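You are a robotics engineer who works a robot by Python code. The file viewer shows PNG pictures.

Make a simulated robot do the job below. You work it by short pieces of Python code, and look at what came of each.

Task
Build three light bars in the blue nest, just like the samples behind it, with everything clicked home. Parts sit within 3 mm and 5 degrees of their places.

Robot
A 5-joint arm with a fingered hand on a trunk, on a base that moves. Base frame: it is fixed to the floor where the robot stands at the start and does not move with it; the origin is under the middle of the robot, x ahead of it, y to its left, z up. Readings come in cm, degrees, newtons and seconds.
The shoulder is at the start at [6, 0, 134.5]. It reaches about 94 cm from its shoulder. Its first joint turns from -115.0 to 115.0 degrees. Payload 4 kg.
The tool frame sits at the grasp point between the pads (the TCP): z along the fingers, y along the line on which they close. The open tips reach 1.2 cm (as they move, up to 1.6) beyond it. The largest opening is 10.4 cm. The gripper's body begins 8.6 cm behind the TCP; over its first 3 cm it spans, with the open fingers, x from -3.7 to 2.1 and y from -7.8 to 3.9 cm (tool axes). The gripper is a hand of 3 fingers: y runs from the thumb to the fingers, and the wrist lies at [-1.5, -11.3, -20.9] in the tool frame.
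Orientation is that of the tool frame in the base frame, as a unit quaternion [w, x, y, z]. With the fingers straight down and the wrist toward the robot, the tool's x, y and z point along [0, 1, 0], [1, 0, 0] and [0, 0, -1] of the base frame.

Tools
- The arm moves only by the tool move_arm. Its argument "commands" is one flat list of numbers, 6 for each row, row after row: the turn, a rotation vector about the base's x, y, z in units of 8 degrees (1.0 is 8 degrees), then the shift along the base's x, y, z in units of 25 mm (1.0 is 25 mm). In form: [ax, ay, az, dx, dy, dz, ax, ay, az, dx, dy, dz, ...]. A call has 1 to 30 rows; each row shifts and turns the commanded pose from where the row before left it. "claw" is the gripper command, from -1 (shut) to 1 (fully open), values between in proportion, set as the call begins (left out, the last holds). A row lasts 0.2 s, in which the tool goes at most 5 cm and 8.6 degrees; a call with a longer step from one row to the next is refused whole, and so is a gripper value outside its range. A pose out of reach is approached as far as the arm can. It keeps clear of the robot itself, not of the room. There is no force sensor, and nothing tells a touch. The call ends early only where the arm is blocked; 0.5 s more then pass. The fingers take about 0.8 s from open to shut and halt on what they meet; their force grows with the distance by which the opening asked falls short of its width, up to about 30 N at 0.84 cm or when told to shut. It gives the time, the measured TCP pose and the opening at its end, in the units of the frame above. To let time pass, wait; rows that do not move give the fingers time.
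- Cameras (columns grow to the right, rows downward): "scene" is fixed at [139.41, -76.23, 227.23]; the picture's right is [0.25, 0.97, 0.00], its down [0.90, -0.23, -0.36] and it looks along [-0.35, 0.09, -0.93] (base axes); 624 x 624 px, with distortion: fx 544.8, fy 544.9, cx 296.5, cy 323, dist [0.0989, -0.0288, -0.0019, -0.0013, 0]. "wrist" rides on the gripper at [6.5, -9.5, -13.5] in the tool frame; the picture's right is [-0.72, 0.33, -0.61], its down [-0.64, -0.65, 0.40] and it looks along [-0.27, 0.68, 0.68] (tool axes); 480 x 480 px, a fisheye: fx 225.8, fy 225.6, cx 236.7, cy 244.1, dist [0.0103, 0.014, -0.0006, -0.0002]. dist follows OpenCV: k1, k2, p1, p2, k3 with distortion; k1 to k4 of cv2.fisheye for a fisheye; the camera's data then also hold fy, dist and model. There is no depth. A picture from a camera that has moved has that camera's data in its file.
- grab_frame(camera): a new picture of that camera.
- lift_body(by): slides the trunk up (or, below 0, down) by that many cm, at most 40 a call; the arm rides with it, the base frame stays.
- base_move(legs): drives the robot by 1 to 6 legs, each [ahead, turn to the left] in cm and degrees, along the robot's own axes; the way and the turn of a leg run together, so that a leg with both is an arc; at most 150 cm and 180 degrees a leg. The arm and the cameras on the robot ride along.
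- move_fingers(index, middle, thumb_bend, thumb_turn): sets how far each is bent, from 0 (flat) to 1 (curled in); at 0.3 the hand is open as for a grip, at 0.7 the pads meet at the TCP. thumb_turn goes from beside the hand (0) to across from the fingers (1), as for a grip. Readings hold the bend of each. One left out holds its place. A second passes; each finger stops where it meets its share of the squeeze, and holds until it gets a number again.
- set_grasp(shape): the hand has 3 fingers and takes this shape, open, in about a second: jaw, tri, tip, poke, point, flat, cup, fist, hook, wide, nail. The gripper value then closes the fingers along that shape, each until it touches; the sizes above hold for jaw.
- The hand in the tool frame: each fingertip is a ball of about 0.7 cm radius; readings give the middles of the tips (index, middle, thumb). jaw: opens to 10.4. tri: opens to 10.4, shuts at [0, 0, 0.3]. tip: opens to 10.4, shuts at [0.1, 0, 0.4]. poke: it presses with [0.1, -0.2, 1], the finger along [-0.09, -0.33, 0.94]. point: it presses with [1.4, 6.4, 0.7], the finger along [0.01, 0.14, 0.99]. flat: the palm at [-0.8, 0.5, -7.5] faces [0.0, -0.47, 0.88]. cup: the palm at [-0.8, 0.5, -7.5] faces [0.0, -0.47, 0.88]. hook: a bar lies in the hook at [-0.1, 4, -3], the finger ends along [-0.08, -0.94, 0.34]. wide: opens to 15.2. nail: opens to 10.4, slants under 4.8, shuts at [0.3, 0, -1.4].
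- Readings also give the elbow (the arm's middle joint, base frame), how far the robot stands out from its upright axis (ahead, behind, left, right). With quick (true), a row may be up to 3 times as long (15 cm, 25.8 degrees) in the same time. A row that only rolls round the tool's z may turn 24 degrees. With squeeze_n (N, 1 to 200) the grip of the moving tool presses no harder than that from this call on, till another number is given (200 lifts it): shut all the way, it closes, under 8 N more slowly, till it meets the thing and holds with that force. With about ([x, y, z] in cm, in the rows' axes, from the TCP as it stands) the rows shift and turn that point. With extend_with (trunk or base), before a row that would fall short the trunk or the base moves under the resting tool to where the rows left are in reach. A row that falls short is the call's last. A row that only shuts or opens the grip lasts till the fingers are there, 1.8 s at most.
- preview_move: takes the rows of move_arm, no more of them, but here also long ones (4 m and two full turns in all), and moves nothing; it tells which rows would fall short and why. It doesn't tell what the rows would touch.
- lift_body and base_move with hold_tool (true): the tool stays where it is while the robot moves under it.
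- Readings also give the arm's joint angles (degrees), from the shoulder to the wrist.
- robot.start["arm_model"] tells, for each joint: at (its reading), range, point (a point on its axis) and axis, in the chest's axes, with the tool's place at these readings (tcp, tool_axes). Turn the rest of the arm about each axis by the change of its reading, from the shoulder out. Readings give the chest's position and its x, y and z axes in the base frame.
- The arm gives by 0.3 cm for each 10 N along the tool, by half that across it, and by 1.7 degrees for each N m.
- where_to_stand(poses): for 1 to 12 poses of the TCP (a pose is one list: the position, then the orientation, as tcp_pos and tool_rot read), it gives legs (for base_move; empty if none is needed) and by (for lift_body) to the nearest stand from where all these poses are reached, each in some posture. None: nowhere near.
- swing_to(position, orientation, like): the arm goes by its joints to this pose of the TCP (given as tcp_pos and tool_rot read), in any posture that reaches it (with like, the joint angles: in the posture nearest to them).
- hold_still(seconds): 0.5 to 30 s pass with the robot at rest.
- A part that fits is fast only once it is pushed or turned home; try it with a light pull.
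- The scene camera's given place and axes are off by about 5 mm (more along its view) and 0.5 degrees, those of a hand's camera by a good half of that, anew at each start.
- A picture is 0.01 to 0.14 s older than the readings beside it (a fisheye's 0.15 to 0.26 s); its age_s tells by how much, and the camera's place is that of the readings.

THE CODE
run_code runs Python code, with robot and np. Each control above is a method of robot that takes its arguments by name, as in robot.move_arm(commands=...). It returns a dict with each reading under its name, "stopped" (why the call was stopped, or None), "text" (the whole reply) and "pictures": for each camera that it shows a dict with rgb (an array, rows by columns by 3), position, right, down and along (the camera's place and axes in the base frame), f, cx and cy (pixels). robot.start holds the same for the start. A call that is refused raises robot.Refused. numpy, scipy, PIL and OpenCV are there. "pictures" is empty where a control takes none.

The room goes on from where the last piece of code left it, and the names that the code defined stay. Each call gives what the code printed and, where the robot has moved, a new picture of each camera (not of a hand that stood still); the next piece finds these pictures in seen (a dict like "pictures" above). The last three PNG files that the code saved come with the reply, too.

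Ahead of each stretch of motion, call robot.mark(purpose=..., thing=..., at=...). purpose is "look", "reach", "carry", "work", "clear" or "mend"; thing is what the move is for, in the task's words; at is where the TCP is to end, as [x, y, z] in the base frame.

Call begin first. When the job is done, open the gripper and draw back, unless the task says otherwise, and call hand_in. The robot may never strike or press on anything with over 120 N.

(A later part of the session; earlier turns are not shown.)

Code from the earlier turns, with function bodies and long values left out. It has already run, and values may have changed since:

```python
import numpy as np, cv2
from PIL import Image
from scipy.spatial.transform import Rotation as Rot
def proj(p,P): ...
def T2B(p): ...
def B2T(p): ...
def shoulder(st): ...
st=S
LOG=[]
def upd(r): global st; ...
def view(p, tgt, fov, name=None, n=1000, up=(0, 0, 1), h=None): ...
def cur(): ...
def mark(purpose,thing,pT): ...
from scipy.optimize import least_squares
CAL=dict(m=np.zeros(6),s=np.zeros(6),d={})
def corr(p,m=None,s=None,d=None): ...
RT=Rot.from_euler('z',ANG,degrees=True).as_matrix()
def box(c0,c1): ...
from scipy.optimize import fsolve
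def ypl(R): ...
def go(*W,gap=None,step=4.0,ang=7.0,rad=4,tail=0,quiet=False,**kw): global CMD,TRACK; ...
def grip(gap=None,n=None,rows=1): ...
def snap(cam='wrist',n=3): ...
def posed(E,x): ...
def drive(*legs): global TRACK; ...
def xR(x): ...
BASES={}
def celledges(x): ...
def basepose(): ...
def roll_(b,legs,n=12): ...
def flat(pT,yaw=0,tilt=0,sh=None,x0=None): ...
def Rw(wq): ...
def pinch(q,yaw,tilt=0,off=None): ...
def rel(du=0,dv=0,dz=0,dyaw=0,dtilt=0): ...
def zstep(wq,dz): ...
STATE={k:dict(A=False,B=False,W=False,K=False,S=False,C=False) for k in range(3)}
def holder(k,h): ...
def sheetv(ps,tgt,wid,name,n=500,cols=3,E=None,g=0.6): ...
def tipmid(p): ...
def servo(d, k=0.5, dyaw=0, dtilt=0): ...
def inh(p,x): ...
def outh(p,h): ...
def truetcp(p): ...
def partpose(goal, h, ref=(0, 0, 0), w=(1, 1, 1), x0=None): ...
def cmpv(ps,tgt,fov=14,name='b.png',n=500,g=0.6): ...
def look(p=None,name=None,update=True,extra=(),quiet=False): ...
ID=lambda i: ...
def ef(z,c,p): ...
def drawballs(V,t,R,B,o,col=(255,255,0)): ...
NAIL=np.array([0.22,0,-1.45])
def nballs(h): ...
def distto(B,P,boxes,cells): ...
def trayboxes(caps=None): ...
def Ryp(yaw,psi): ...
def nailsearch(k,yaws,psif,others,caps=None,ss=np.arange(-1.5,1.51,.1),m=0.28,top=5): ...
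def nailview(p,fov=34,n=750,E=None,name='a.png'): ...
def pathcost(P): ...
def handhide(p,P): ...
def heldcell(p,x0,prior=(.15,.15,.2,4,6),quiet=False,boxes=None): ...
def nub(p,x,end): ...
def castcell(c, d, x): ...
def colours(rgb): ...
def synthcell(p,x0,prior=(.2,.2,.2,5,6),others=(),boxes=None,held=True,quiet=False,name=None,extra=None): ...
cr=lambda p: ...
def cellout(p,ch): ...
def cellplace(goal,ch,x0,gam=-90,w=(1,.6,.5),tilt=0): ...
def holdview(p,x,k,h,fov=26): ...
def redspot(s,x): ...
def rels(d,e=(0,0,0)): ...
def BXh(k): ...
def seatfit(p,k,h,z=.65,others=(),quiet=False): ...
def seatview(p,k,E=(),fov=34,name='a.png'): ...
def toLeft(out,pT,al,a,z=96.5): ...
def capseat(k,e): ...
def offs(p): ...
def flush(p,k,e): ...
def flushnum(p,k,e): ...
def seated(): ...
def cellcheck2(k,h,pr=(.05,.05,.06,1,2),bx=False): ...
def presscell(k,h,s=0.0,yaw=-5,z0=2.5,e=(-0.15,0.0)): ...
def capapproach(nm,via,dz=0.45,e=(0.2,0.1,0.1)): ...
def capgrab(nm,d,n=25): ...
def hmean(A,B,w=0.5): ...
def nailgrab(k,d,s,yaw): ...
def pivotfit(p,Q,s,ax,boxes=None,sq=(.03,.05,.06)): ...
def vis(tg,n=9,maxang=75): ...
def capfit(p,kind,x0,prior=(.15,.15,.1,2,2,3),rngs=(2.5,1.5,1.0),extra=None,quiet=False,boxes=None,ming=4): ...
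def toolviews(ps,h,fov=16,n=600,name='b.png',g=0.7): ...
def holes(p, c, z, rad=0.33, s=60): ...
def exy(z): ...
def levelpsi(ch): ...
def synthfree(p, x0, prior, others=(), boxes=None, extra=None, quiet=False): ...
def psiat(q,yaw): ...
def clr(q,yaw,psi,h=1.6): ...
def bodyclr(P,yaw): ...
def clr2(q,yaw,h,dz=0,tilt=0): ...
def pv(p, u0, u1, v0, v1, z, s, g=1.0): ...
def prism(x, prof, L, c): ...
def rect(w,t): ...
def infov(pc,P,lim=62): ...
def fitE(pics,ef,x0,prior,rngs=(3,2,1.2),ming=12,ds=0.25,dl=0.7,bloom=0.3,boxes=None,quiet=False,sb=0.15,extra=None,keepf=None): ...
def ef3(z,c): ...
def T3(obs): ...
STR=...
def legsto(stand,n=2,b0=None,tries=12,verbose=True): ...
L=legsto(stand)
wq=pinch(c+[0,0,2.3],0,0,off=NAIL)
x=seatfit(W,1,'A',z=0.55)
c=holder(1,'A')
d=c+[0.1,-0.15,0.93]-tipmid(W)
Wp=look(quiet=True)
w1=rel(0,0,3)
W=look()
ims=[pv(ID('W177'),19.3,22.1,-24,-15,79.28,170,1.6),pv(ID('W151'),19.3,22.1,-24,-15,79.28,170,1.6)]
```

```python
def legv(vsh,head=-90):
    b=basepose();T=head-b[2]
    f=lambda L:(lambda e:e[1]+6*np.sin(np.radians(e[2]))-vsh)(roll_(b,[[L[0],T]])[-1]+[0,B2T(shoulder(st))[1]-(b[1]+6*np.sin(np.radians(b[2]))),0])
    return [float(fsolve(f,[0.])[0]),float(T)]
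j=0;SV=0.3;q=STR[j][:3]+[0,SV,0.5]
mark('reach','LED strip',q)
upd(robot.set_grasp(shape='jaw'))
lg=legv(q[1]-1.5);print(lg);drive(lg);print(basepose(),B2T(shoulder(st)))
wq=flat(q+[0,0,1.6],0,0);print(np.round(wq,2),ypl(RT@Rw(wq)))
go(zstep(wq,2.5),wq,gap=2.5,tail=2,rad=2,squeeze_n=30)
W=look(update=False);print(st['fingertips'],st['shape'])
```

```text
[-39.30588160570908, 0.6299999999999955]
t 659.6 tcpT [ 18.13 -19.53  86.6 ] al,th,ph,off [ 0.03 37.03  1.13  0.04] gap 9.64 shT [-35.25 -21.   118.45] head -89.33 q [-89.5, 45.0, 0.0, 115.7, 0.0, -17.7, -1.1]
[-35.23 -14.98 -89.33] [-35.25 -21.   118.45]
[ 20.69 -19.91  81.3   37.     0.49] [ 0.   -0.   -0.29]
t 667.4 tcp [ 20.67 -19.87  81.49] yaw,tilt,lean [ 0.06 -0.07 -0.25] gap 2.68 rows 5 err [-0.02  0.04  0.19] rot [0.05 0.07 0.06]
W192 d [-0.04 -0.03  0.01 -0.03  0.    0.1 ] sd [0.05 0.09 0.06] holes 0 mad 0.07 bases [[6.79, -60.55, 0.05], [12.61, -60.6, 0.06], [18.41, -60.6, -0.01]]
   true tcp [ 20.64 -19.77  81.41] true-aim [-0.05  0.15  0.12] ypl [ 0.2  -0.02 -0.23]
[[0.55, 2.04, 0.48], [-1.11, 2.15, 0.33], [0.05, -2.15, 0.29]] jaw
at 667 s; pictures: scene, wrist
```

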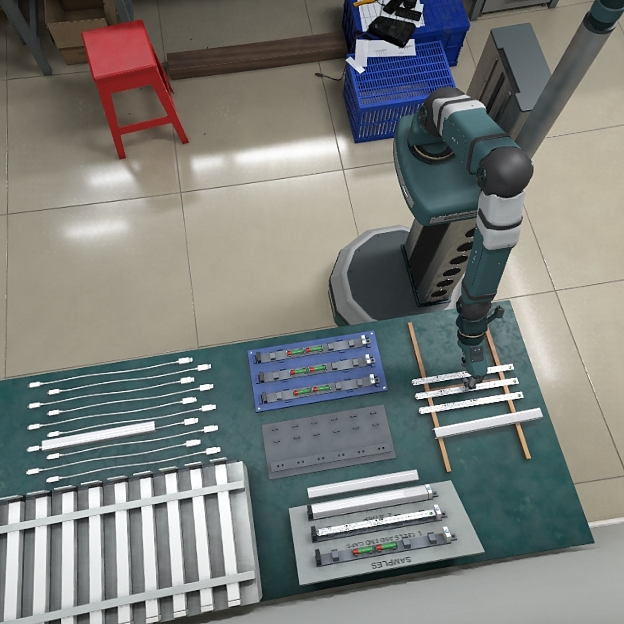

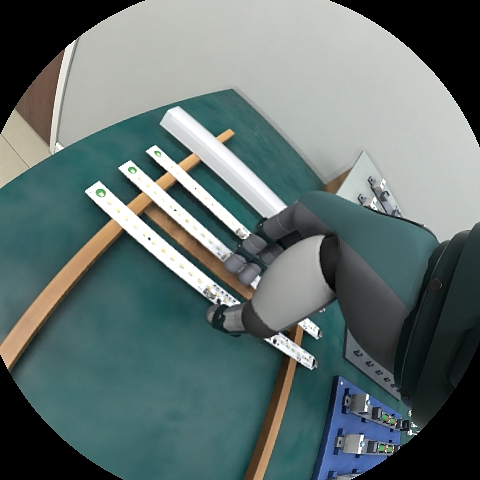

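```python
SW,SL=0.78,14.08
def stripE(x,c): return [e for e in prism(x,rect(SW,0.08),SL,c) if e[5]!='end-1']
z0=[20.69,24.72,28.75,-20.21,-20.21,-20.18,0,0.04,0.04,79.2,0.78,14.08]
def ef3b(z,c):
    E=[]
    for j_ in range(3): E+=prism(np.r_[z[j_],z[3+j_],z[9],0,0,z[6+j_]],rect(z[10],0.08),z[11],c)
    return E
z=fitE([W],ef3b,z0,[.3]*6+[1]*3+[.3,.1,.3],extra=lambda z:np.r_[(z[1]-z[0]-4.03)/.02,(z[2]-z[1]-4.03)/.02])
z=fitE([W,ID('W177'),ID('W151'),ID('W162'),ID('W120')],ef3b,z0,[.3]*6+[1]*3+[.3,.1,.3])
def showE(p,E,tgts,fov,name='a.png',n=620,h=None,g=1.0,pts=True):
    pc=corr(p);ims=[]
    for tg,fv in zip(tgts,np.broadcast_to(fov,len(tgts))):
        V=view(pc,np.array(tg,float),fv,n=n,h=h);raw=((V['rgb']/255.)**g*255).astype(np.uint8);o=raw.copy()
        for e in E:
            P=np.linspace(e[0],e[1],30);P=P[(P-B2T(pc['position']))@(RT.T@V['along'])>2]
            if len(P)>1: cv2.polylines(o,[np.round(proj(V,T2B(P))*16).clip(-3e5,3e5).astype(np.int32)],False,(255,0,255),1,cv2.LINE_AA,4)
        if p['model']=='fisheye':
            t,R=truetcp(p)
            for f in p['st']['fingertips']:
                q=T2B(t+R@f);c_=proj(V,q)
                if np.abs(c_).max()<3000: cv2.circle(o,tuple(int(a) for a in c_),int(0.7/np.linalg.norm(q-V['position'])*V['f']),(0,255,255),1)
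        ims.append(np.vstack([raw,o]))
    Image.fromarray(np.hstack(ims)).save(name)
x=np.r_[z[0],z[3],z[9],0,0,z[6]]
showE(W,posed(box([-SW,-SL,-.08],[SW,SL,.08]),x),[x[:3]+[0,13,0],x[:3]+[0,.5,.5],x[:3]+[0,-13,0]],[22,32,12])
```

```text
fit [ 20.77  24.8   28.82 -20.27 -20.27 -20.26   0.01   0.01  -0.14  79.11   0.78  14.07] 
 sd [0.04 0.05 0.06 0.03 0.03 0.03 0.04 0.05 0.12 0.06 0.01 0.06] bloom [0.09] n [191] mad 0.09
fit [ 20.69  24.71  28.75 -20.2  -20.2  -20.2    0.     0.06   0.07  79.24   0.77  13.98] 
 sd [0.   0.   0.01 0.01 0.01 0.02 0.02 0.03 0.04 0.01 0.01 0.01] bloom [0.1  0.48 0.34 0.31 0.34] n [186, 118, 101, 219, 280] mad 0.17
at 667 s; pictures: a.png
```

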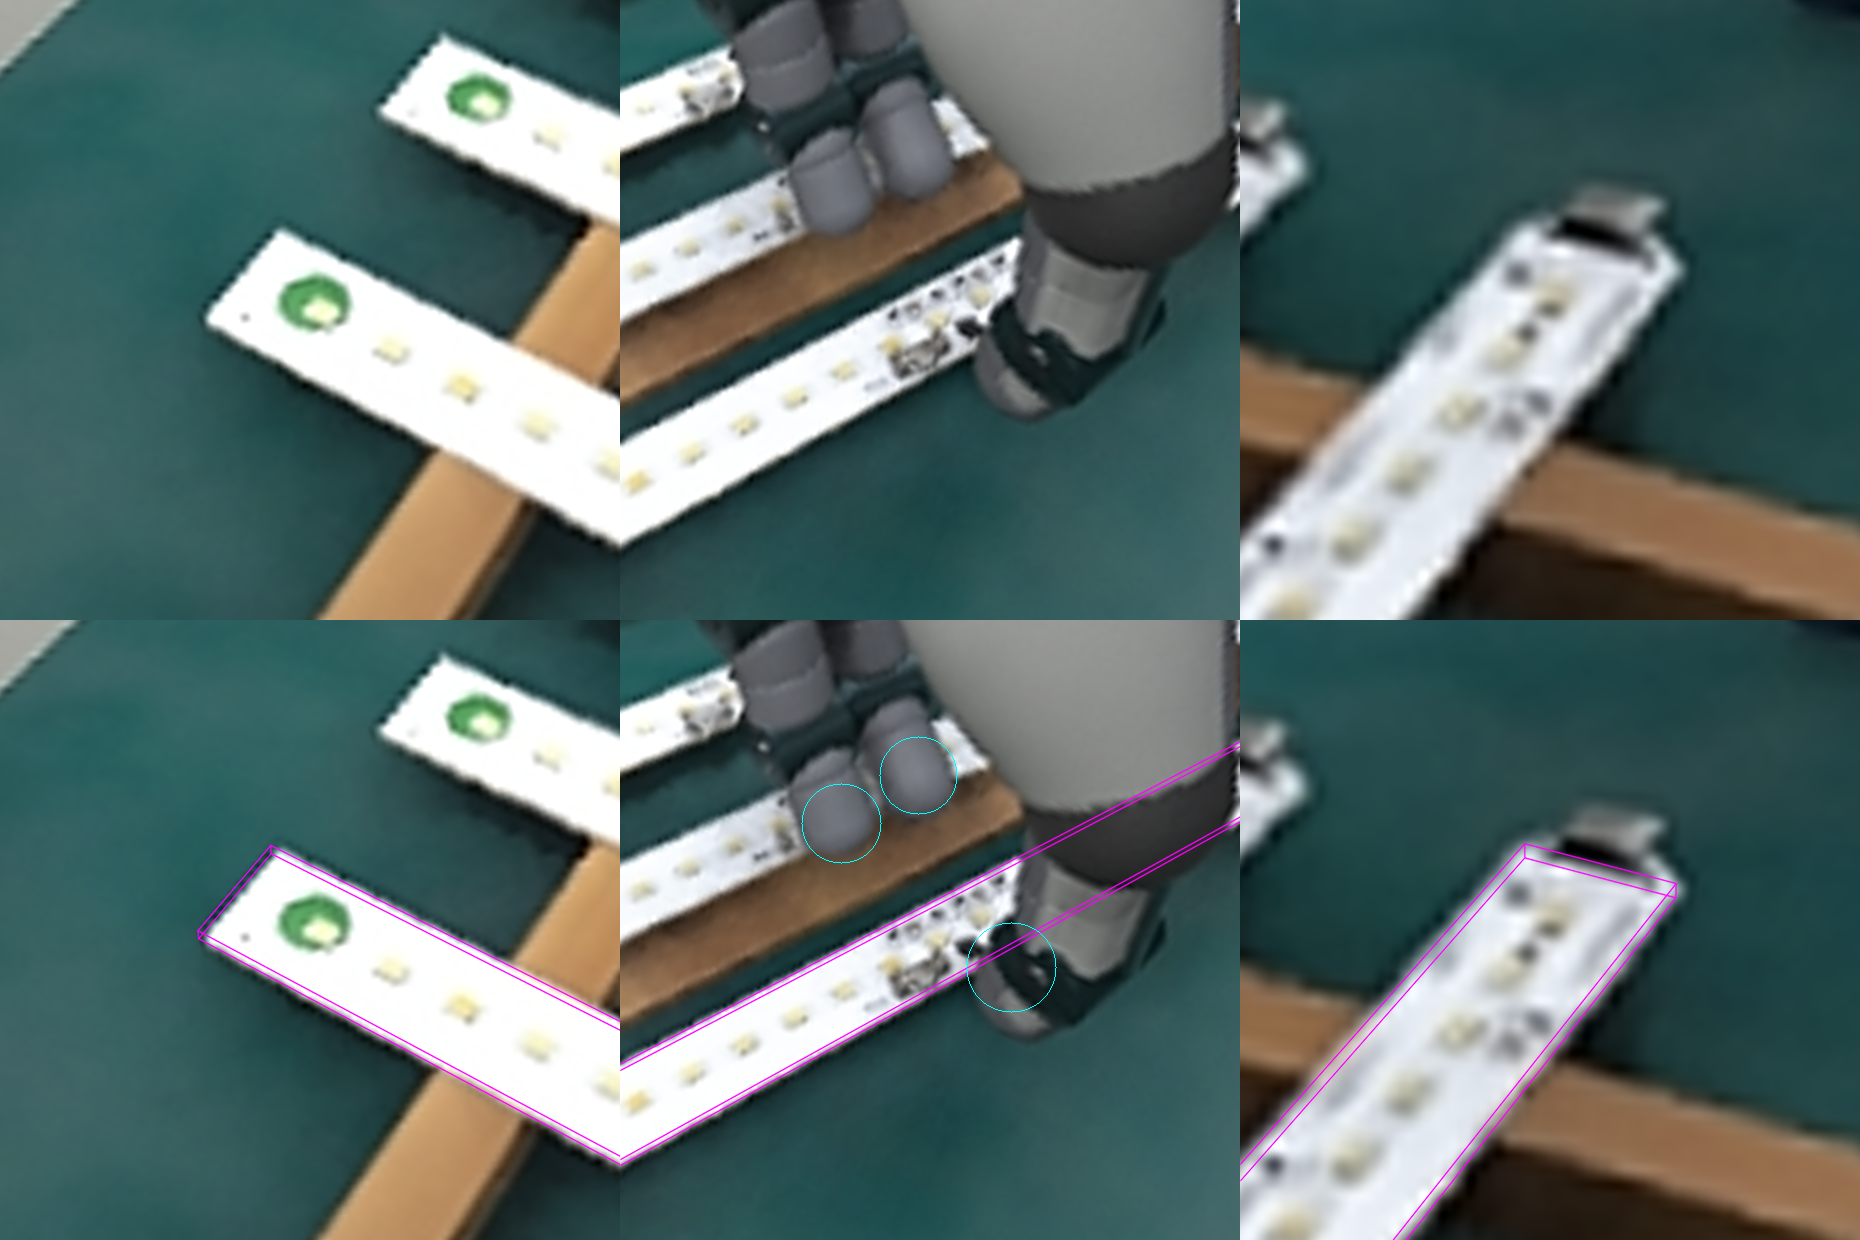

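```python
SL=14.0
def stripfit(p,x0,prior=(.15,.15,.15,.3,1,.5),quiet=False,boxes=None,extra=None,pics=None,rngs=(3,2,1.2),keepf=None,ming=12):
    return fitE(pics or [p],stripE,x0,prior,quiet=quiet,boxes=boxes,extra=extra,bloom=0.15,sb=0.1,rngs=rngs,keepf=keepf,ming=ming)
x=stripfit(W,np.r_[20.73,-20.22,79.18,0,0,0],prior=(.2,.2,.03,.1,.3,.5))
t,R=truetcp(W);d=x[:3]+[0.0,SV,0.52]-t;print(d,ypl(RT@R))
go(servo(d,k=0.7,dyaw=x[5]-ypl(RT@R)[0],dtilt=2.5),gap=2.15,step=0.8,tail=2)
W=look(update=False);x=stripfit(W,x,prior=(.2,.2,.05,.1,.3,.5));t,R=truetcp(W);print('tcp-strip',t-x[:3],'tips',np.array(st['fingertips'])@R.T+t-x[:3])
showE(W,posed(box([-SW,-SL,-.08],[SW,SL,.08]),x),[x[:3]+[0,13,0],x[:3]+[0,.5,.3],x[:3]+[0,-13,0]],[22,26,12])
```

```text
fit [ 20.73 -20.23  79.18   0.     0.01   0.02] 
 sd [0.02 0.02 0.03 0.1  0.29 0.07] bloom [0.13] n [68] mad 0.06
[ 0.08 -0.16 -1.71] [ 0.2  -0.02 -0.23]
t 668.7 tcp [ 20.77 -20.05  79.65] yaw,tilt,lean [-0.5   2.53 -0.28] gap 2.21 rows 6 err [0.   0.02 0.01] rot [ 0.11 -0.03 -0.31]
W193 d [ 0.06 -0.02 -0.01  0.09  0.03  0.05] sd [0.06 0.09 0.06] holes 0 mad 0.08 bases [[6.79, -60.55, 0.05], [12.62, -60.56, 0.06], [18.42, -60.61, 0.01]]
   true tcp [ 20.88 -20.15  79.68] true-aim [ 0.12 -0.08  0.05] ypl [-0.28  2.49 -0.13]
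fit [ 20.72 -20.3   79.17  -0.     0.06   0.05] 
 sd [0.04 0.03 0.05 0.1  0.29 0.08] bloom [0.07] n [71] mad 0.07
tcp-strip [0.16 0.15 0.51] tips [[ 2.02  0.65  0.22]
 [ 1.99 -0.91  0.14]
 [-1.7   0.1   0.11]]
at 669 s; pictures: scene, wrist, a.png
```

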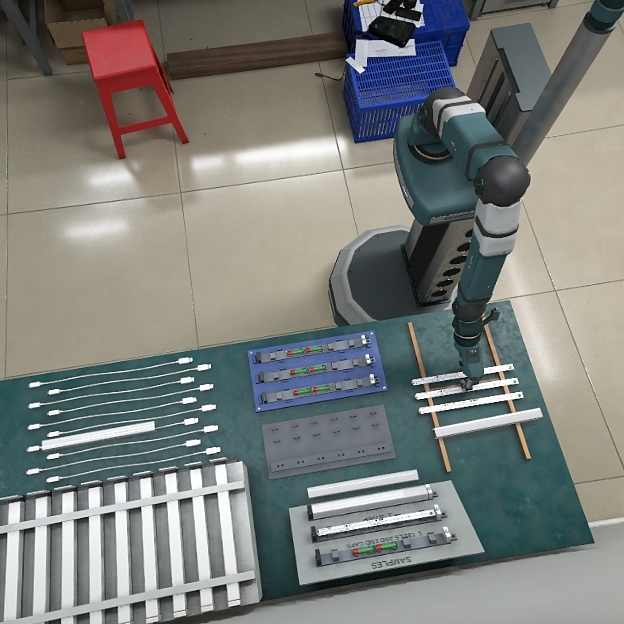

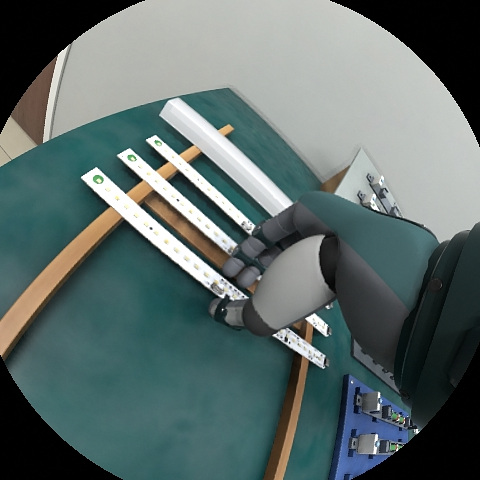

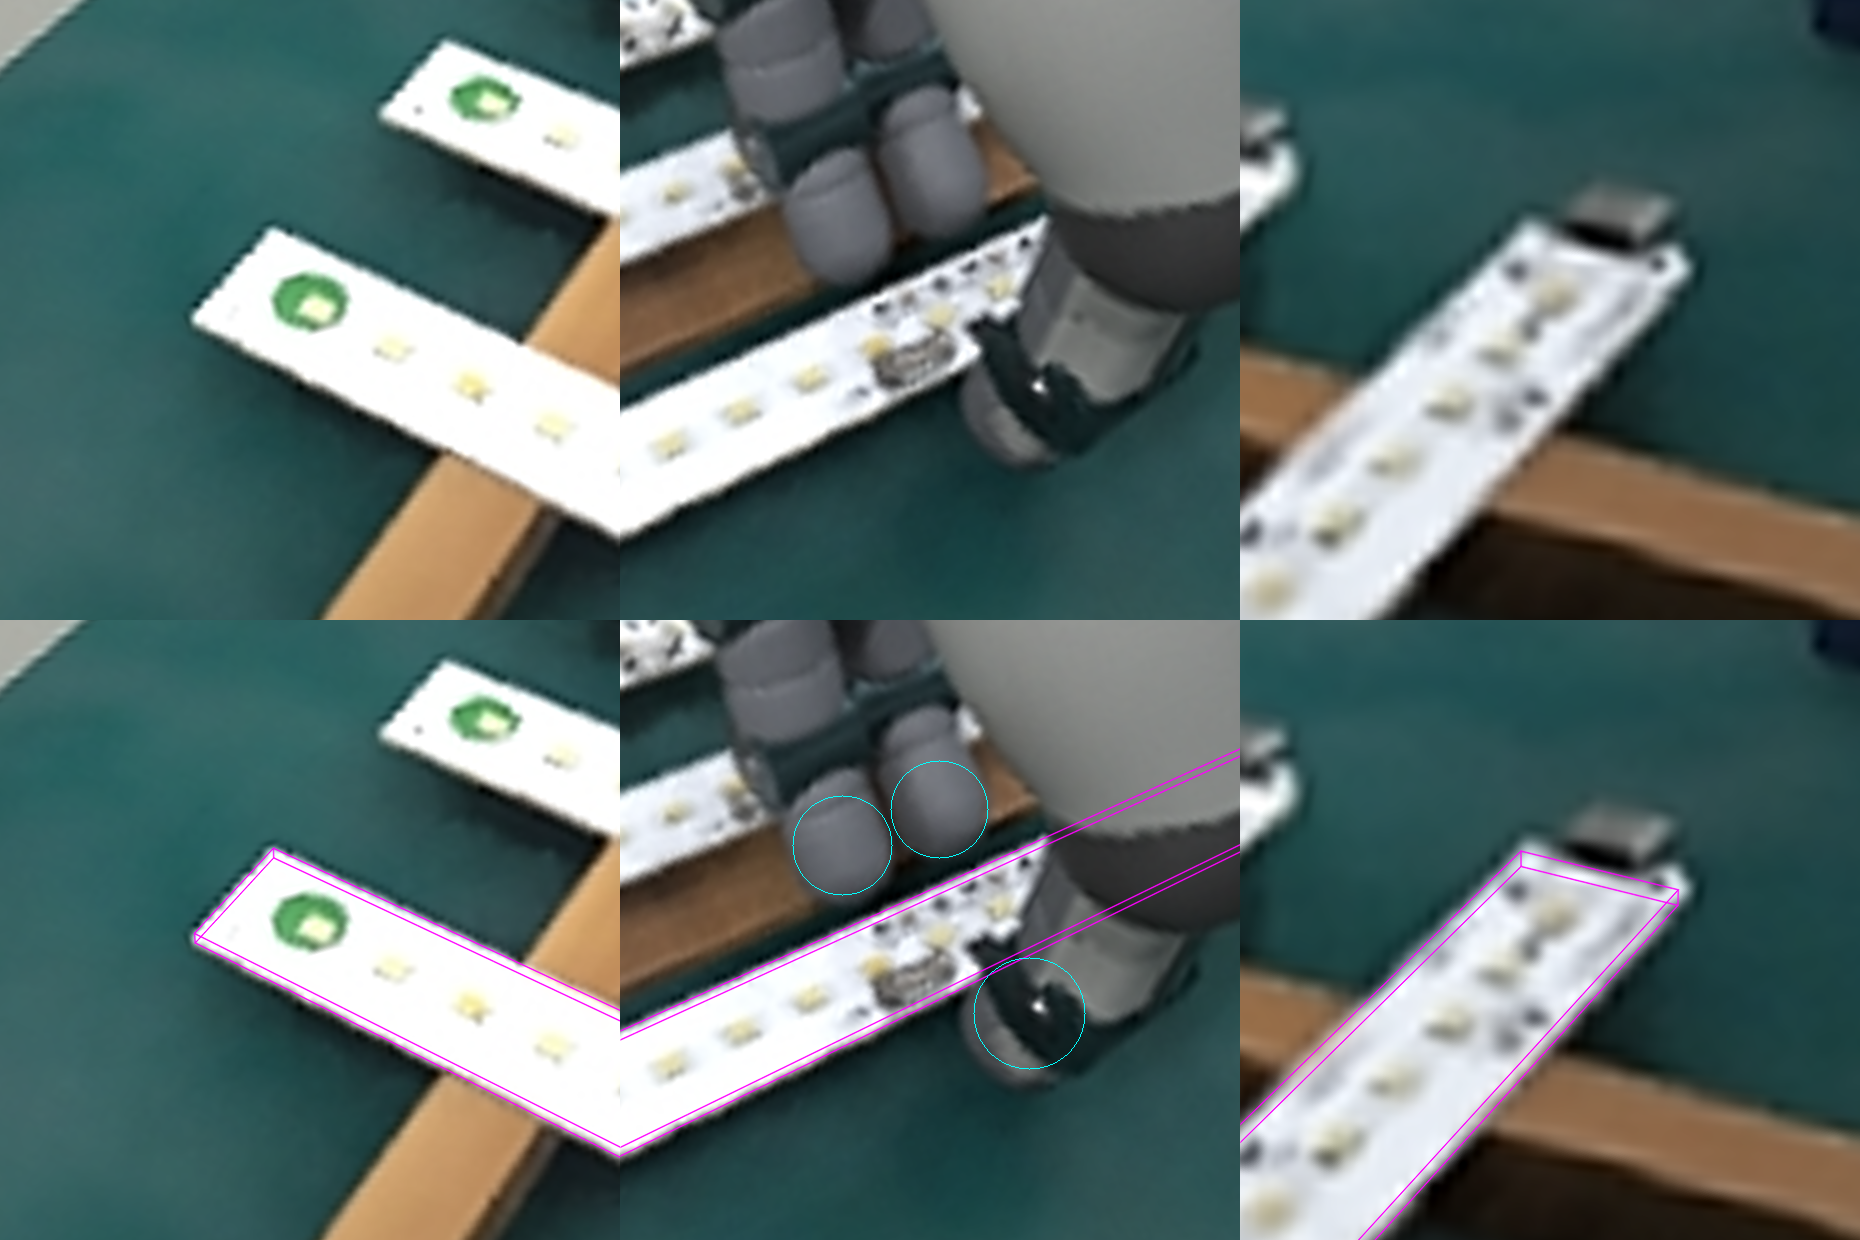

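```python
Wo=W;xo=x.copy()
grip(n=20,rows=2)
W=look(update=False);x=stripfit(W,x,prior=(.2,.2,.05,.2,2,1));t,R=truetcp(W);print('tcp-strip',t-x[:3],'tips',np.array(st['fingertips'])@R.T+t-x[:3],ypl(RT@R))
showE(W,posed(box([-SW,-SL,-.08],[SW,SL,.08]),x),[x[:3]+[0,13,0],x[:3]+[0,.5,.3],x[:3]+[0,-13,0]],[22,26,12])
H0=inh(W,x);P0=W
```

```text
t 670.1 tcp [ 20.78 -20.04  79.64] [-0.34  2.53 -0.28] gap 0.95 bend [0.66, 0.66, 0.65, 1.0] tips [[0.45, 1.17, 0.35], [-1.07, 1.18, 0.41], [0.0, -1.3, 0.3]]
W194 d [ 0.06 -0.03 -0.06  0.09 -0.01  0.04] sd [0.06 0.09 0.06] holes 0 mad 0.09 bases [[6.79, -60.55, 0.05], [12.62, -60.59, 0.07], [18.42, -60.63, 0.02]]
   true tcp [ 20.88 -20.14  79.61] true-aim [ 0.12 -0.07 -0.02] ypl [-0.28  2.51 -0.13]
fit [ 20.92 -20.31  79.17   0.02   1.14  -1.76] 
 sd [0.04 0.04 0.05 0.19 1.   0.15] bloom [0.13] n [68] mad 0.08
tcp-strip [-0.03  0.17  0.44] tips [[ 1.15  0.61  0.14]
 [ 1.16 -0.91  0.08]
 [-1.32  0.18  0.08]] [-0.28  2.51 -0.13]
at 670 s; pictures: scene, wrist, a.png
```

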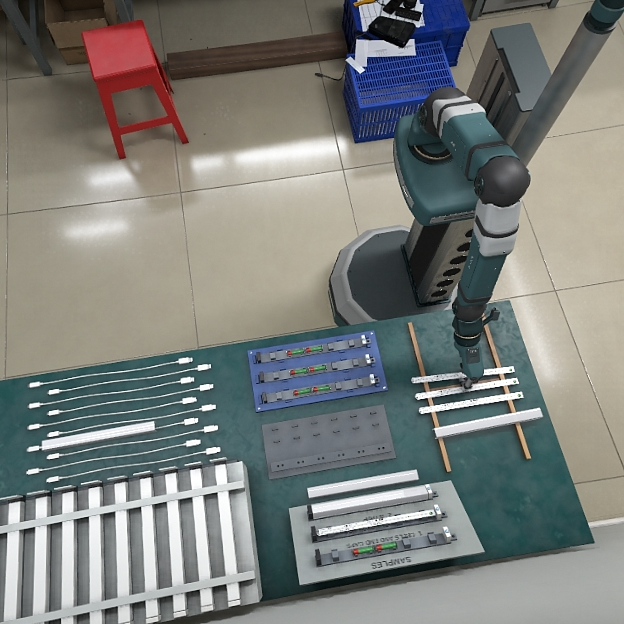

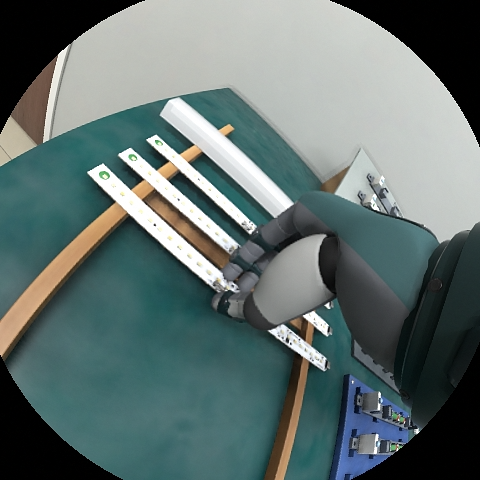

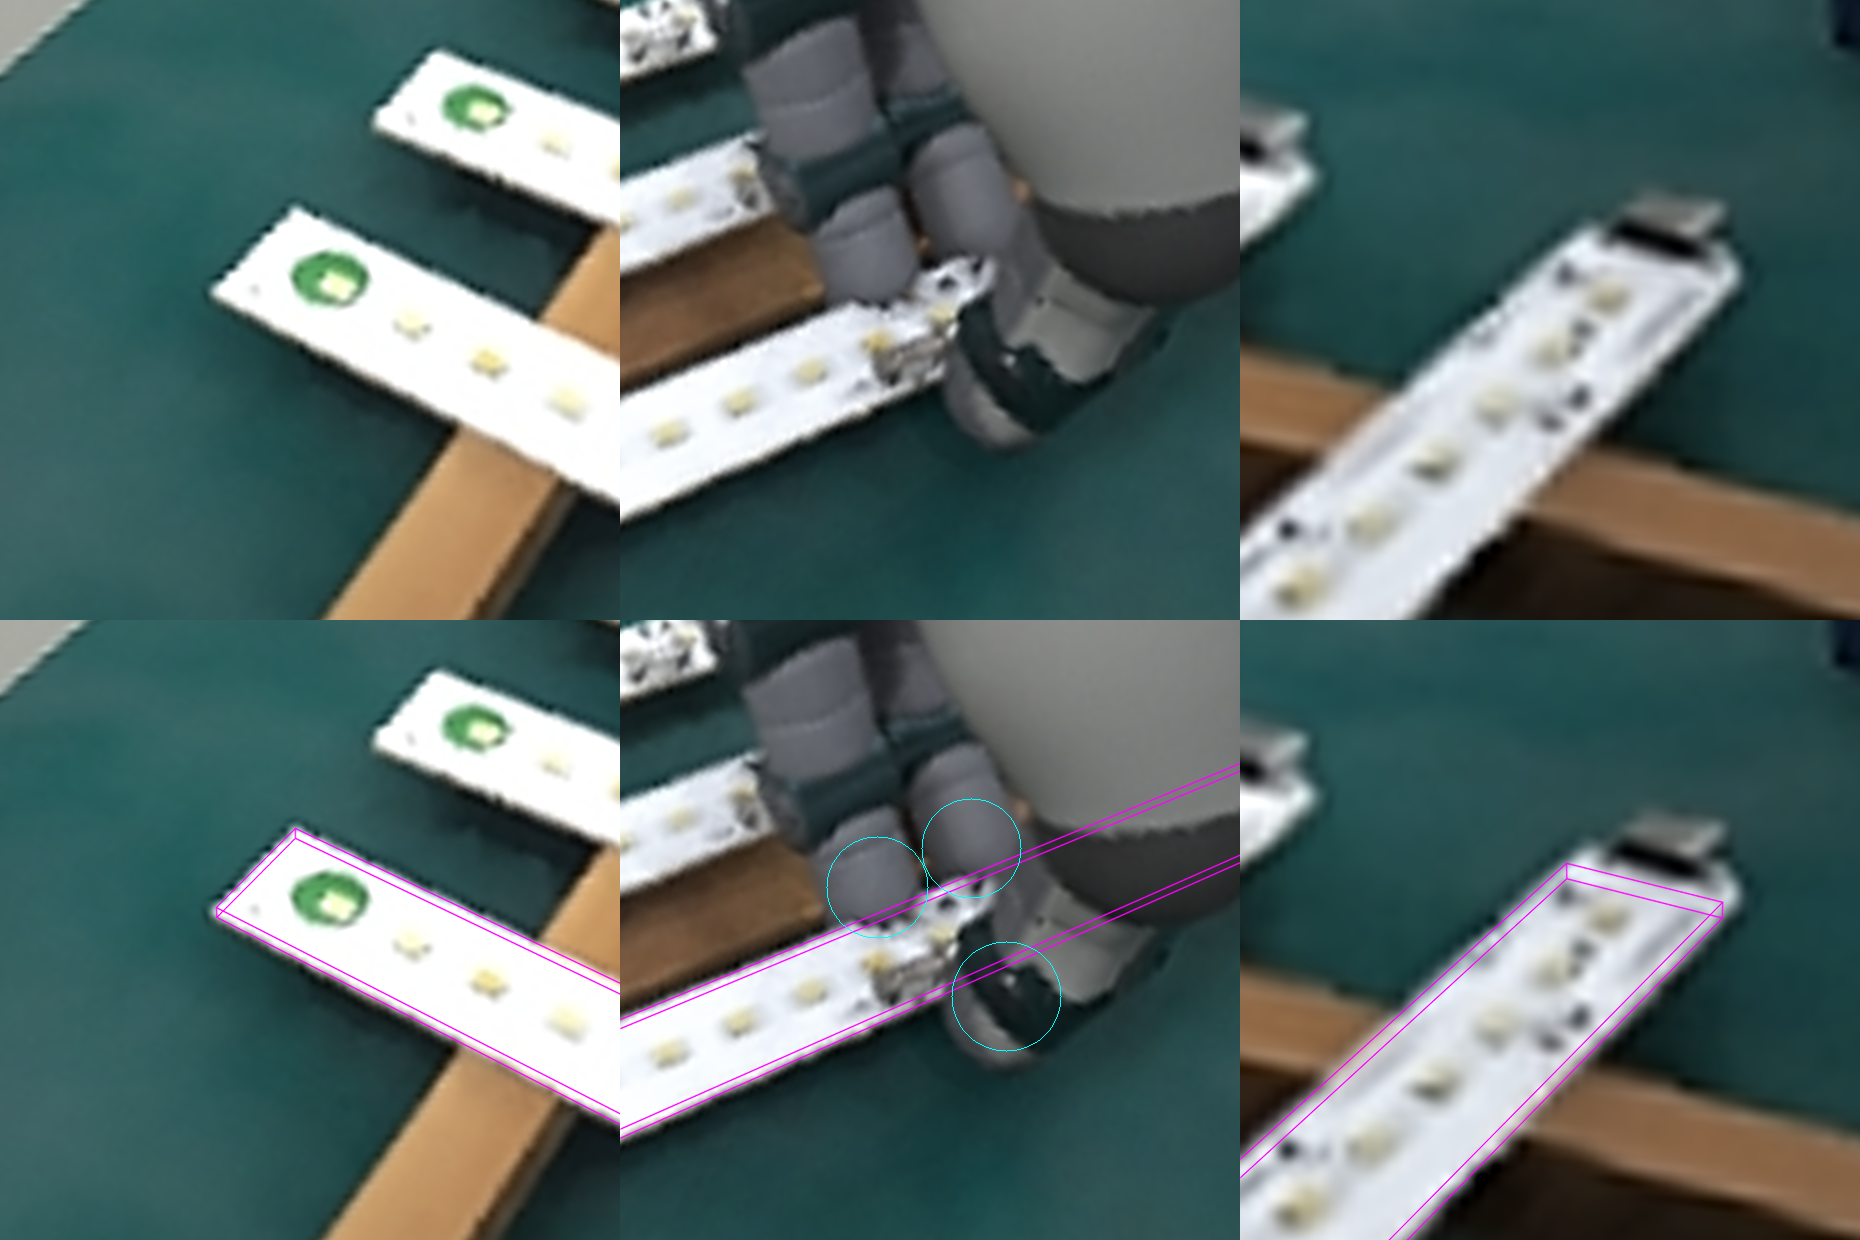

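```python
import inspect
print(BASES, STATE, STR)
print(cur())
print(H0)
```

```text
{2: array([ 18.41, -60.58,  79.43,   0.  ,   0.  ,   0.04]), 1: array([ 12.6 , -60.56,  79.43,   0.  ,   0.  ,   0.09]), 0: array([  6.79, -60.55,  79.43,   0.  ,   0.  ,   0.05])} {0: {'A': True, 'B': True, 'W': True, 'K': True, 'S': False, 'C': False}, 1: {'A': True, 'B': True, 'W': True, 'K': True, 'S': False, 'C': False}, 2: {'A': True, 'B': True, 'W': True, 'K': True, 'S': False, 'C': False}} {0: array([ 20.69, -20.21,  79.2 ,   0.  ,   0.  ,   0.  ]), 1: array([ 24.72, -20.21,  79.2 ,   0.  ,   0.  ,   0.04]), 2: array([ 28.75, -20.18,  79.2 ,   0.  ,   0.  ,   0.04])}
(array([110.94, -21.18,  79.64]), array([[ 0.1 ,  0.99,  0.04],
       [ 1.  , -0.1 , -0.01],
       [-0.  ,  0.04, -1.  ]]))
(array([-0.17,  0.01,  0.44]), array([[-0.03,  1.  , -0.  ],
       [ 1.  ,  0.03,  0.06],
       [ 0.06, -0.  , -1.  ]]))
at 670 s; pictures: none, as the robot has not moved
```

```python
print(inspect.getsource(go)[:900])
print([ (p['id']) for p in LOG[-8:]])
G={p['id']:p for p in LOG}
cmpv([G['W189']],np.array([6.8,-60.55-11.05,80.5]),fov=25,name='a.png',n=700)
Image.fromarray(cv2.resize(G['W194']['rgb'],None,fx=2,fy=2,interpolation=cv2.INTER_CUBIC)).save('b.png')
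s=snap('scene');Image.fromarray(cv2.resize(s['rgb'],None,fx=1.6,fy=1.6,interpolation=cv2.INTER_CUBIC)).save('c.png')
```

```text
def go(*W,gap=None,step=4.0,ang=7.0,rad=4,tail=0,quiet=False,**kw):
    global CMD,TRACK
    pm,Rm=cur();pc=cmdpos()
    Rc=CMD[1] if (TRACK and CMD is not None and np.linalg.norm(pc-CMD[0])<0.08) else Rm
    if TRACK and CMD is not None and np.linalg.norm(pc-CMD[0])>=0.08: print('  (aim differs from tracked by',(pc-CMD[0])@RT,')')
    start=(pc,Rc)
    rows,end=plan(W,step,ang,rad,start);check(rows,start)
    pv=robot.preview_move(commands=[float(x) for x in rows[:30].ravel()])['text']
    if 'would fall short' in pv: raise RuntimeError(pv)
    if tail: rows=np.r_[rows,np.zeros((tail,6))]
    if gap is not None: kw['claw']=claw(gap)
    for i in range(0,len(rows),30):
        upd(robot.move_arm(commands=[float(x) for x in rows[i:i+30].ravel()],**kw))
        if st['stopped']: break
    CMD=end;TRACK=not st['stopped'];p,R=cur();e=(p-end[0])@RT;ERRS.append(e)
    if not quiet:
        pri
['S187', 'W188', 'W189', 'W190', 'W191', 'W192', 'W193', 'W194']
at 670 s; pictures: a.png, b.png, c.png
```

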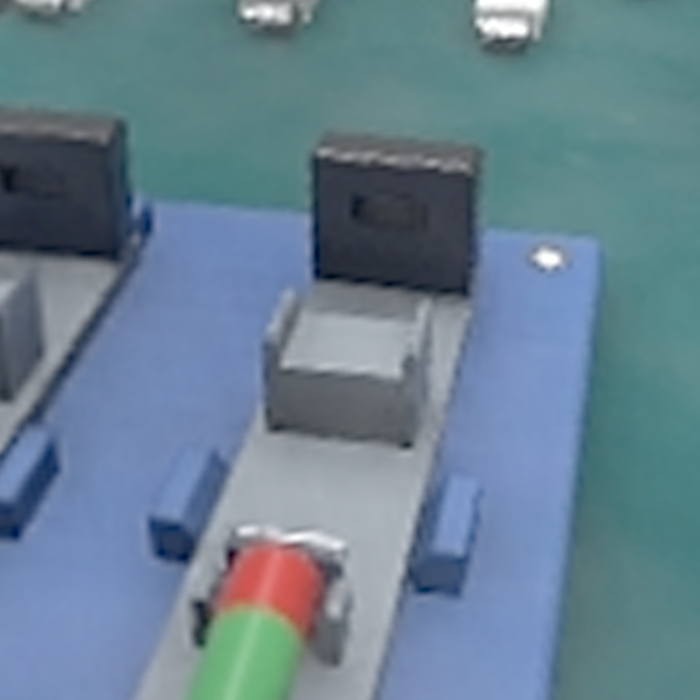

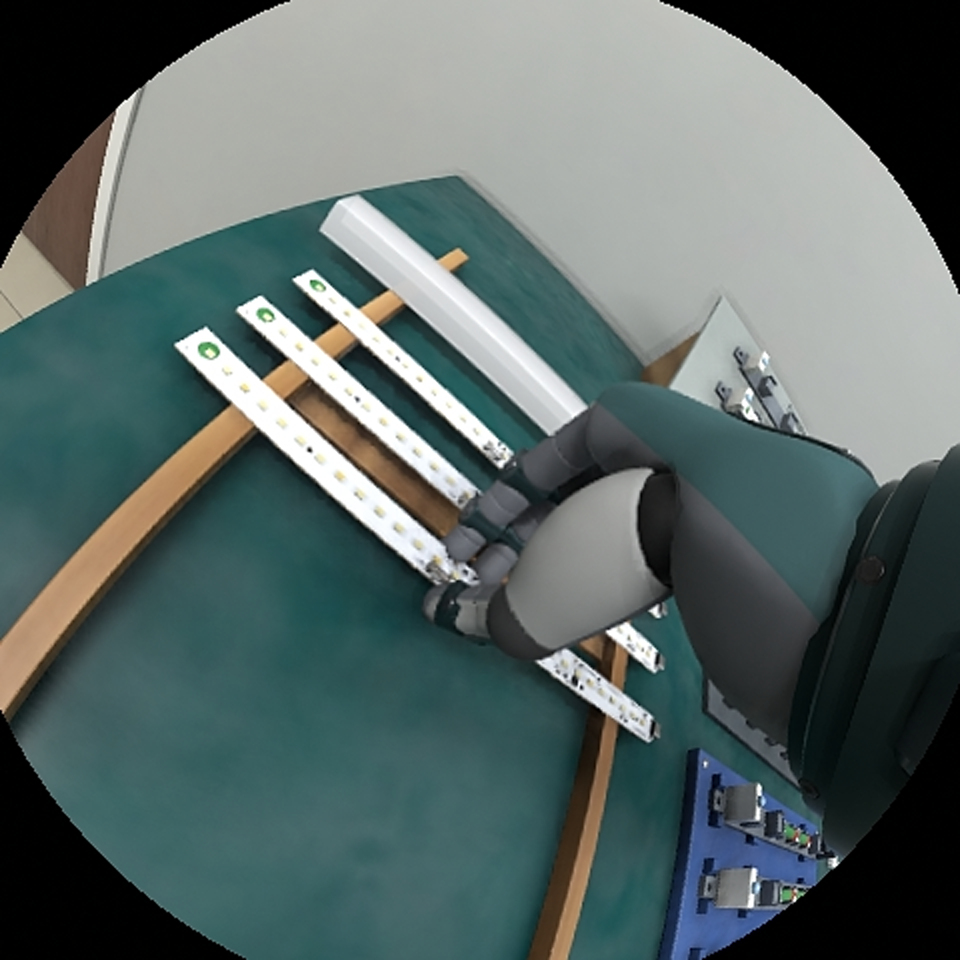

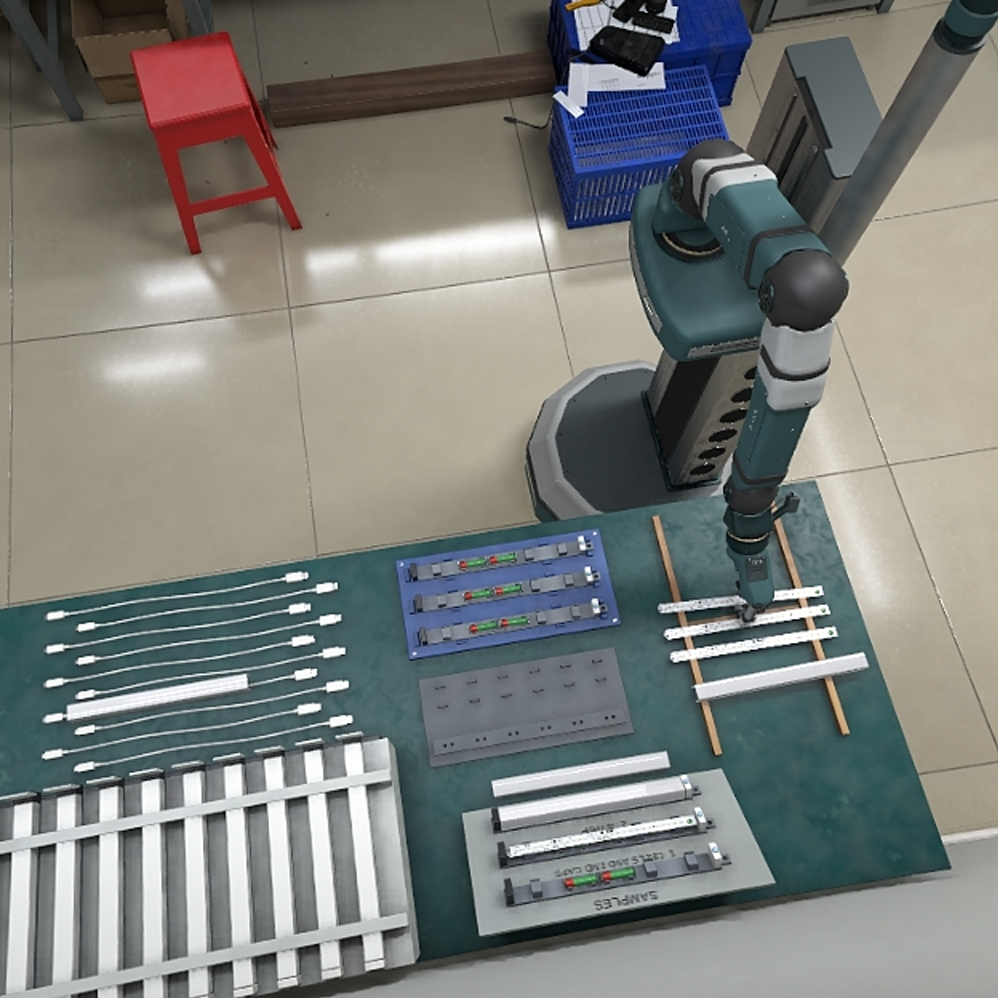

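```python
mark('carry','LED strip',[18.41,-60.3,81.1])
a=rel(dz=1.5);b=rel(du=-2.4,dz=5.0)
go(a,b,step=2.0,rad=1.5,tail=2)
print(st['fingertips'])
p=snap();x0=outh(p,H0);print('pred',x0)
x=stripfit(p,x0,prior=(.15,.3,.2,2,3,1.5));H1=inh(p,x);P1=p
c=B2T(corr(p)['position'])
showE(p,stripE(x,c),[x[:3]+[0,11,0],x[:3],x[:3]+[0,-11,0]],[30,30,25],n=500)
print(H1[0],np.degrees(Rot.from_matrix(H0[1].T@H1[1]).as_rotvec()))
```

```text
t 671.4 tcp [ 18.38 -20.23  84.64] yaw,tilt,lean [-0.5   2.53 -0.28] gap 0.91 rows 6 err [ 0.01 -0.15  0.01] rot [ 0.14 -0.03 -0.31]
[[0.45, 1.17, 0.35], [-1.07, 1.18, 0.41], [0.0, -1.3, 0.3]]
pred [ 18.63 -20.32  84.27  -0.16   1.12  -1.82]
fit [ 18.64 -20.32  84.23  -0.66   1.96  -1.95] 
 sd [0.1  0.11 0.13 0.57 1.26 0.44] bloom [0.14] n [66] mad 0.10
[-0.17  0.02  0.48] [-0.51  0.83 -0.13]
at 671 s; pictures: scene, wrist, a.png
```

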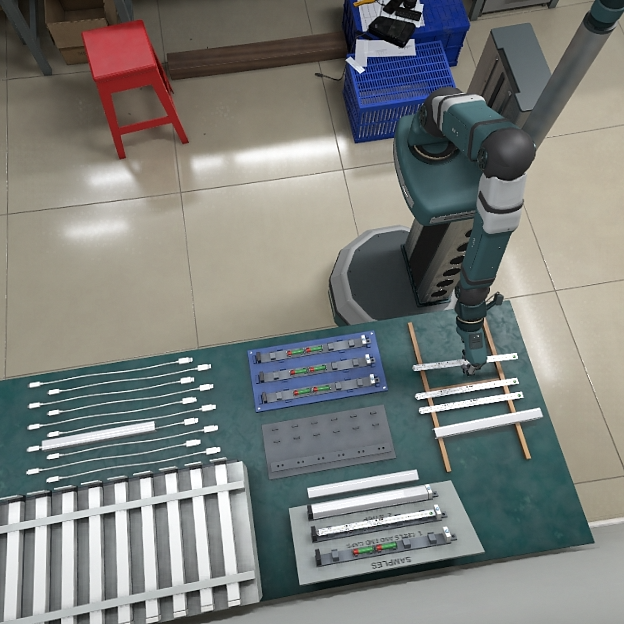

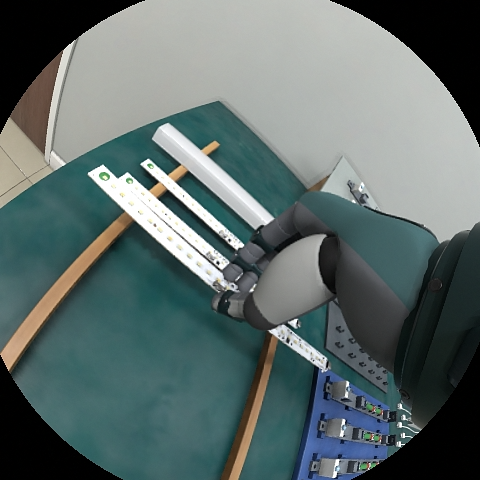

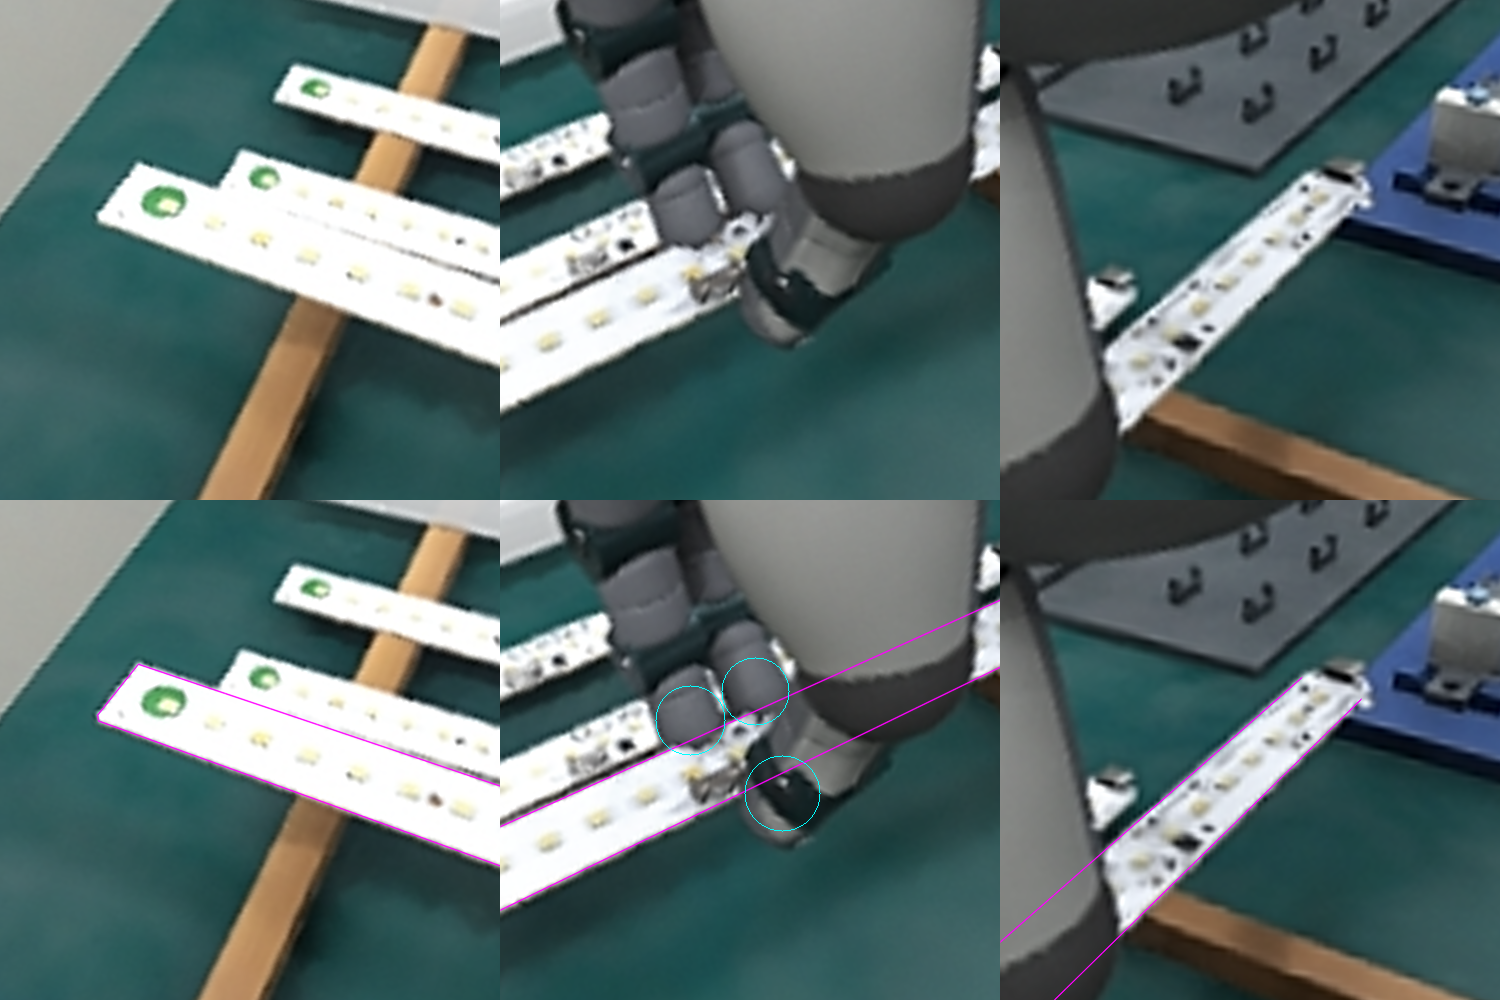

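```python
s=snap('scene',n=6)
def sfit(s,x0,keepf=None,prior=(.3,.3,.01,.01,.01,2),**k):
    return fitE([s],stripE,x0,prior,bloom=0.3,sb=0.3,rngs=(2,1.5,1.2),keepf=keepf,ming=12,dl=0.4,**k)
for j in (1,2): sfit(s,STR[j])
xs=sfit(s,x,keepf=lambda p,P:abs(P[:,1]+20.3)>4.5)
# image motion of the strip ends between the two wrist pictures
from scipy import ndimage as ndi
def shiftest(pa,pb,c,r=10):
    a=cv2.cvtColor(pa['rgb'],cv2.COLOR_RGB2GRAY).astype(np.float32);b=cv2.cvtColor(pb['rgb'],cv2.COLOR_RGB2GRAY).astype(np.float32)
    Y,X=np.mgrid[-r:r+1,-r:r+1].astype(np.float32);m=(X**2+Y**2<=r*r)
    A=cv2.remap(a,X+c[0],Y+c[1],cv2.INTER_CUBIC)
    f=lambda d:(ndi.map_coordinates(b,[Y+c[1]+d[1],X+c[0]+d[0]],order=3)*d[2]-A)[m]
    return least_squares(f,[0.1,0.1,1],loss='soft_l1',f_scale=10).x
xa=outh(P0,H0)
for yv,r in((12.6,6),(6,4),(-13,4),(-8,4)):
    c=proj(corr(P0),T2B(xa[:3]+xR(xa)@[0,yv,0.08])).astype(np.float32);print(yv,c,shiftest(P0,P1,c,r))
```

```text
fit [ 24.79 -20.29  79.2   -0.    -0.    -0.02] 
 sd [0.01 0.05 0.01 0.01 0.01 0.07] bloom [0.16] n [147] mad 0.10
fit [ 28.75 -20.3   79.2   -0.     0.    -0.08] 
 sd [0.01 0.05 0.01 0.01 0.01 0.07] bloom [0.2] n [147] mad 0.09
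fit [ 18.58 -20.46  84.23  -0.66   1.96  -2.19] 
 sd [0.01 0.05 0.01 0.01 0.01 0.07] bloom [0.14] n [99] mad 0.11
12.6 [107.14 178.75] [0.01 0.85 1.  ]
6 [170.89 238.53] [0.1  0.1  0.98]
-13 [319.34 359.63] [0.11 0.06 0.96]
-8 [291.93 339.  ] [0.28 0.33 0.99]
at 671 s; pictures: none, as the robot has not moved
```

```python
def kf(p,P):
    if p['model']=='fisheye': return np.ones(len(P),bool)
    return abs(P[:,1]-P[:,1].mean())>4.5
x=fitE([P1,s],stripE,x,(.15,.3,.2,2,3,1.5),bloom=0.15,sb=0.1,rngs=(2,1.5,1.2),keepf=kf)
H1=inh(P1,x)
print('true tcp',truetcp(P1)[0],'read',B2T(cur()[0]))
def stripgoal(k): return np.array([BASES[k][0],BASES[k][1]+0.17,80.64,0,0,BASES[k][5]])
import copy
def trysh(dv,goal,h,w=(1,0.3,2)):
    global st
    st0=st;s2=dict(st)
    sh0=shoulder(st)
    g=goal.copy();g[1]-=dv
    q=partpose(g,h,w=w);return q,partpose.err.copy()
sv=B2T(shoulder(st))[1]
for vs in(-61,-62,-62.5,-63,-63.5,-64,-65):
    q,e=trysh(vs-sv,stripgoal(2),H1);print(vs,np.round(q,2),e)
```

```text
fit [ 18.6  -20.33  84.28  -0.84   2.54  -2.11] 
 sd [0.01 0.02 0.02 0.1  1.04 0.07] bloom [0.16 0.11] n [66, 61] mad 0.11
true tcp [ 18.6  -20.15  84.7 ] read [ 18.38 -20.23  84.64]
-61 [ 18.39 -20.09  81.06  41.49   2.6 ] [-2.24  0.56 -0.46]
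-62 [ 18.38 -19.1   81.06  42.03   1.49] [-1.49  0.02 -0.31]
-62.5 [ 18.38 -18.6   81.06  42.17   0.93] [-1.12 -0.12 -0.23]
-63 [ 18.38 -18.1   81.06  42.22   0.36] [-0.74 -0.17 -0.15]
-63.5 [ 18.38 -17.6   81.06  42.19  -0.2 ] [-0.36 -0.12 -0.07]
-64 [ 18.38 -17.11  81.06  42.08  -0.76] [0.01 0.01 0.  ]
-65 [ 18.39 -16.11  81.07  41.6   -1.88] [0.74 0.52 0.15]
at 671 s; pictures: none, as the robot has not moved
```

```python
L=legv(-63.8);print(L);drive(L)
p=snap();x1=outh(p,H1);print('pred',x1)
look(p,update=False)
x1=outh(p,H1);print('pred',x1,'d',CAL['d'][p['id']]);P2=p
```

```text
[42.92437894069285, -0.6700000000000017]
t 673.9 tcpT [ 18.4  -64.62  84.74] al,th,ph,off [-1.92 39.53  0.37 -0.02] gap 0.91 shT [-35.36 -64.28 118.45] head -90.53 q [-88.7, 48.6, 0.0, 115.2, 0.0, -23.3, -0.4]
pred [ 18.54 -64.74  84.28  -0.79   2.5   -3.33]
W198 d [-0.03  0.52  0.02  0.11  0.09  0.  ] sd [0.01 0.02 0.01] holes 0 mad 0.07 bases [[6.79, -60.55, 0.05], [12.6, -60.59, 0.01], [18.44, -60.63, 0.07]]
   true tcp [ 18.51 -64.03  84.72] true-aim [0.09 0.49 0.1 ] ypl [-1.55  2.49 -0.18]
pred [ 18.51 -64.22  84.3   -0.68   2.59  -3.32] d [-0.03  0.52  0.02  0.11  0.09  0.  ]
at 674 s; pictures: scene, wrist
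```

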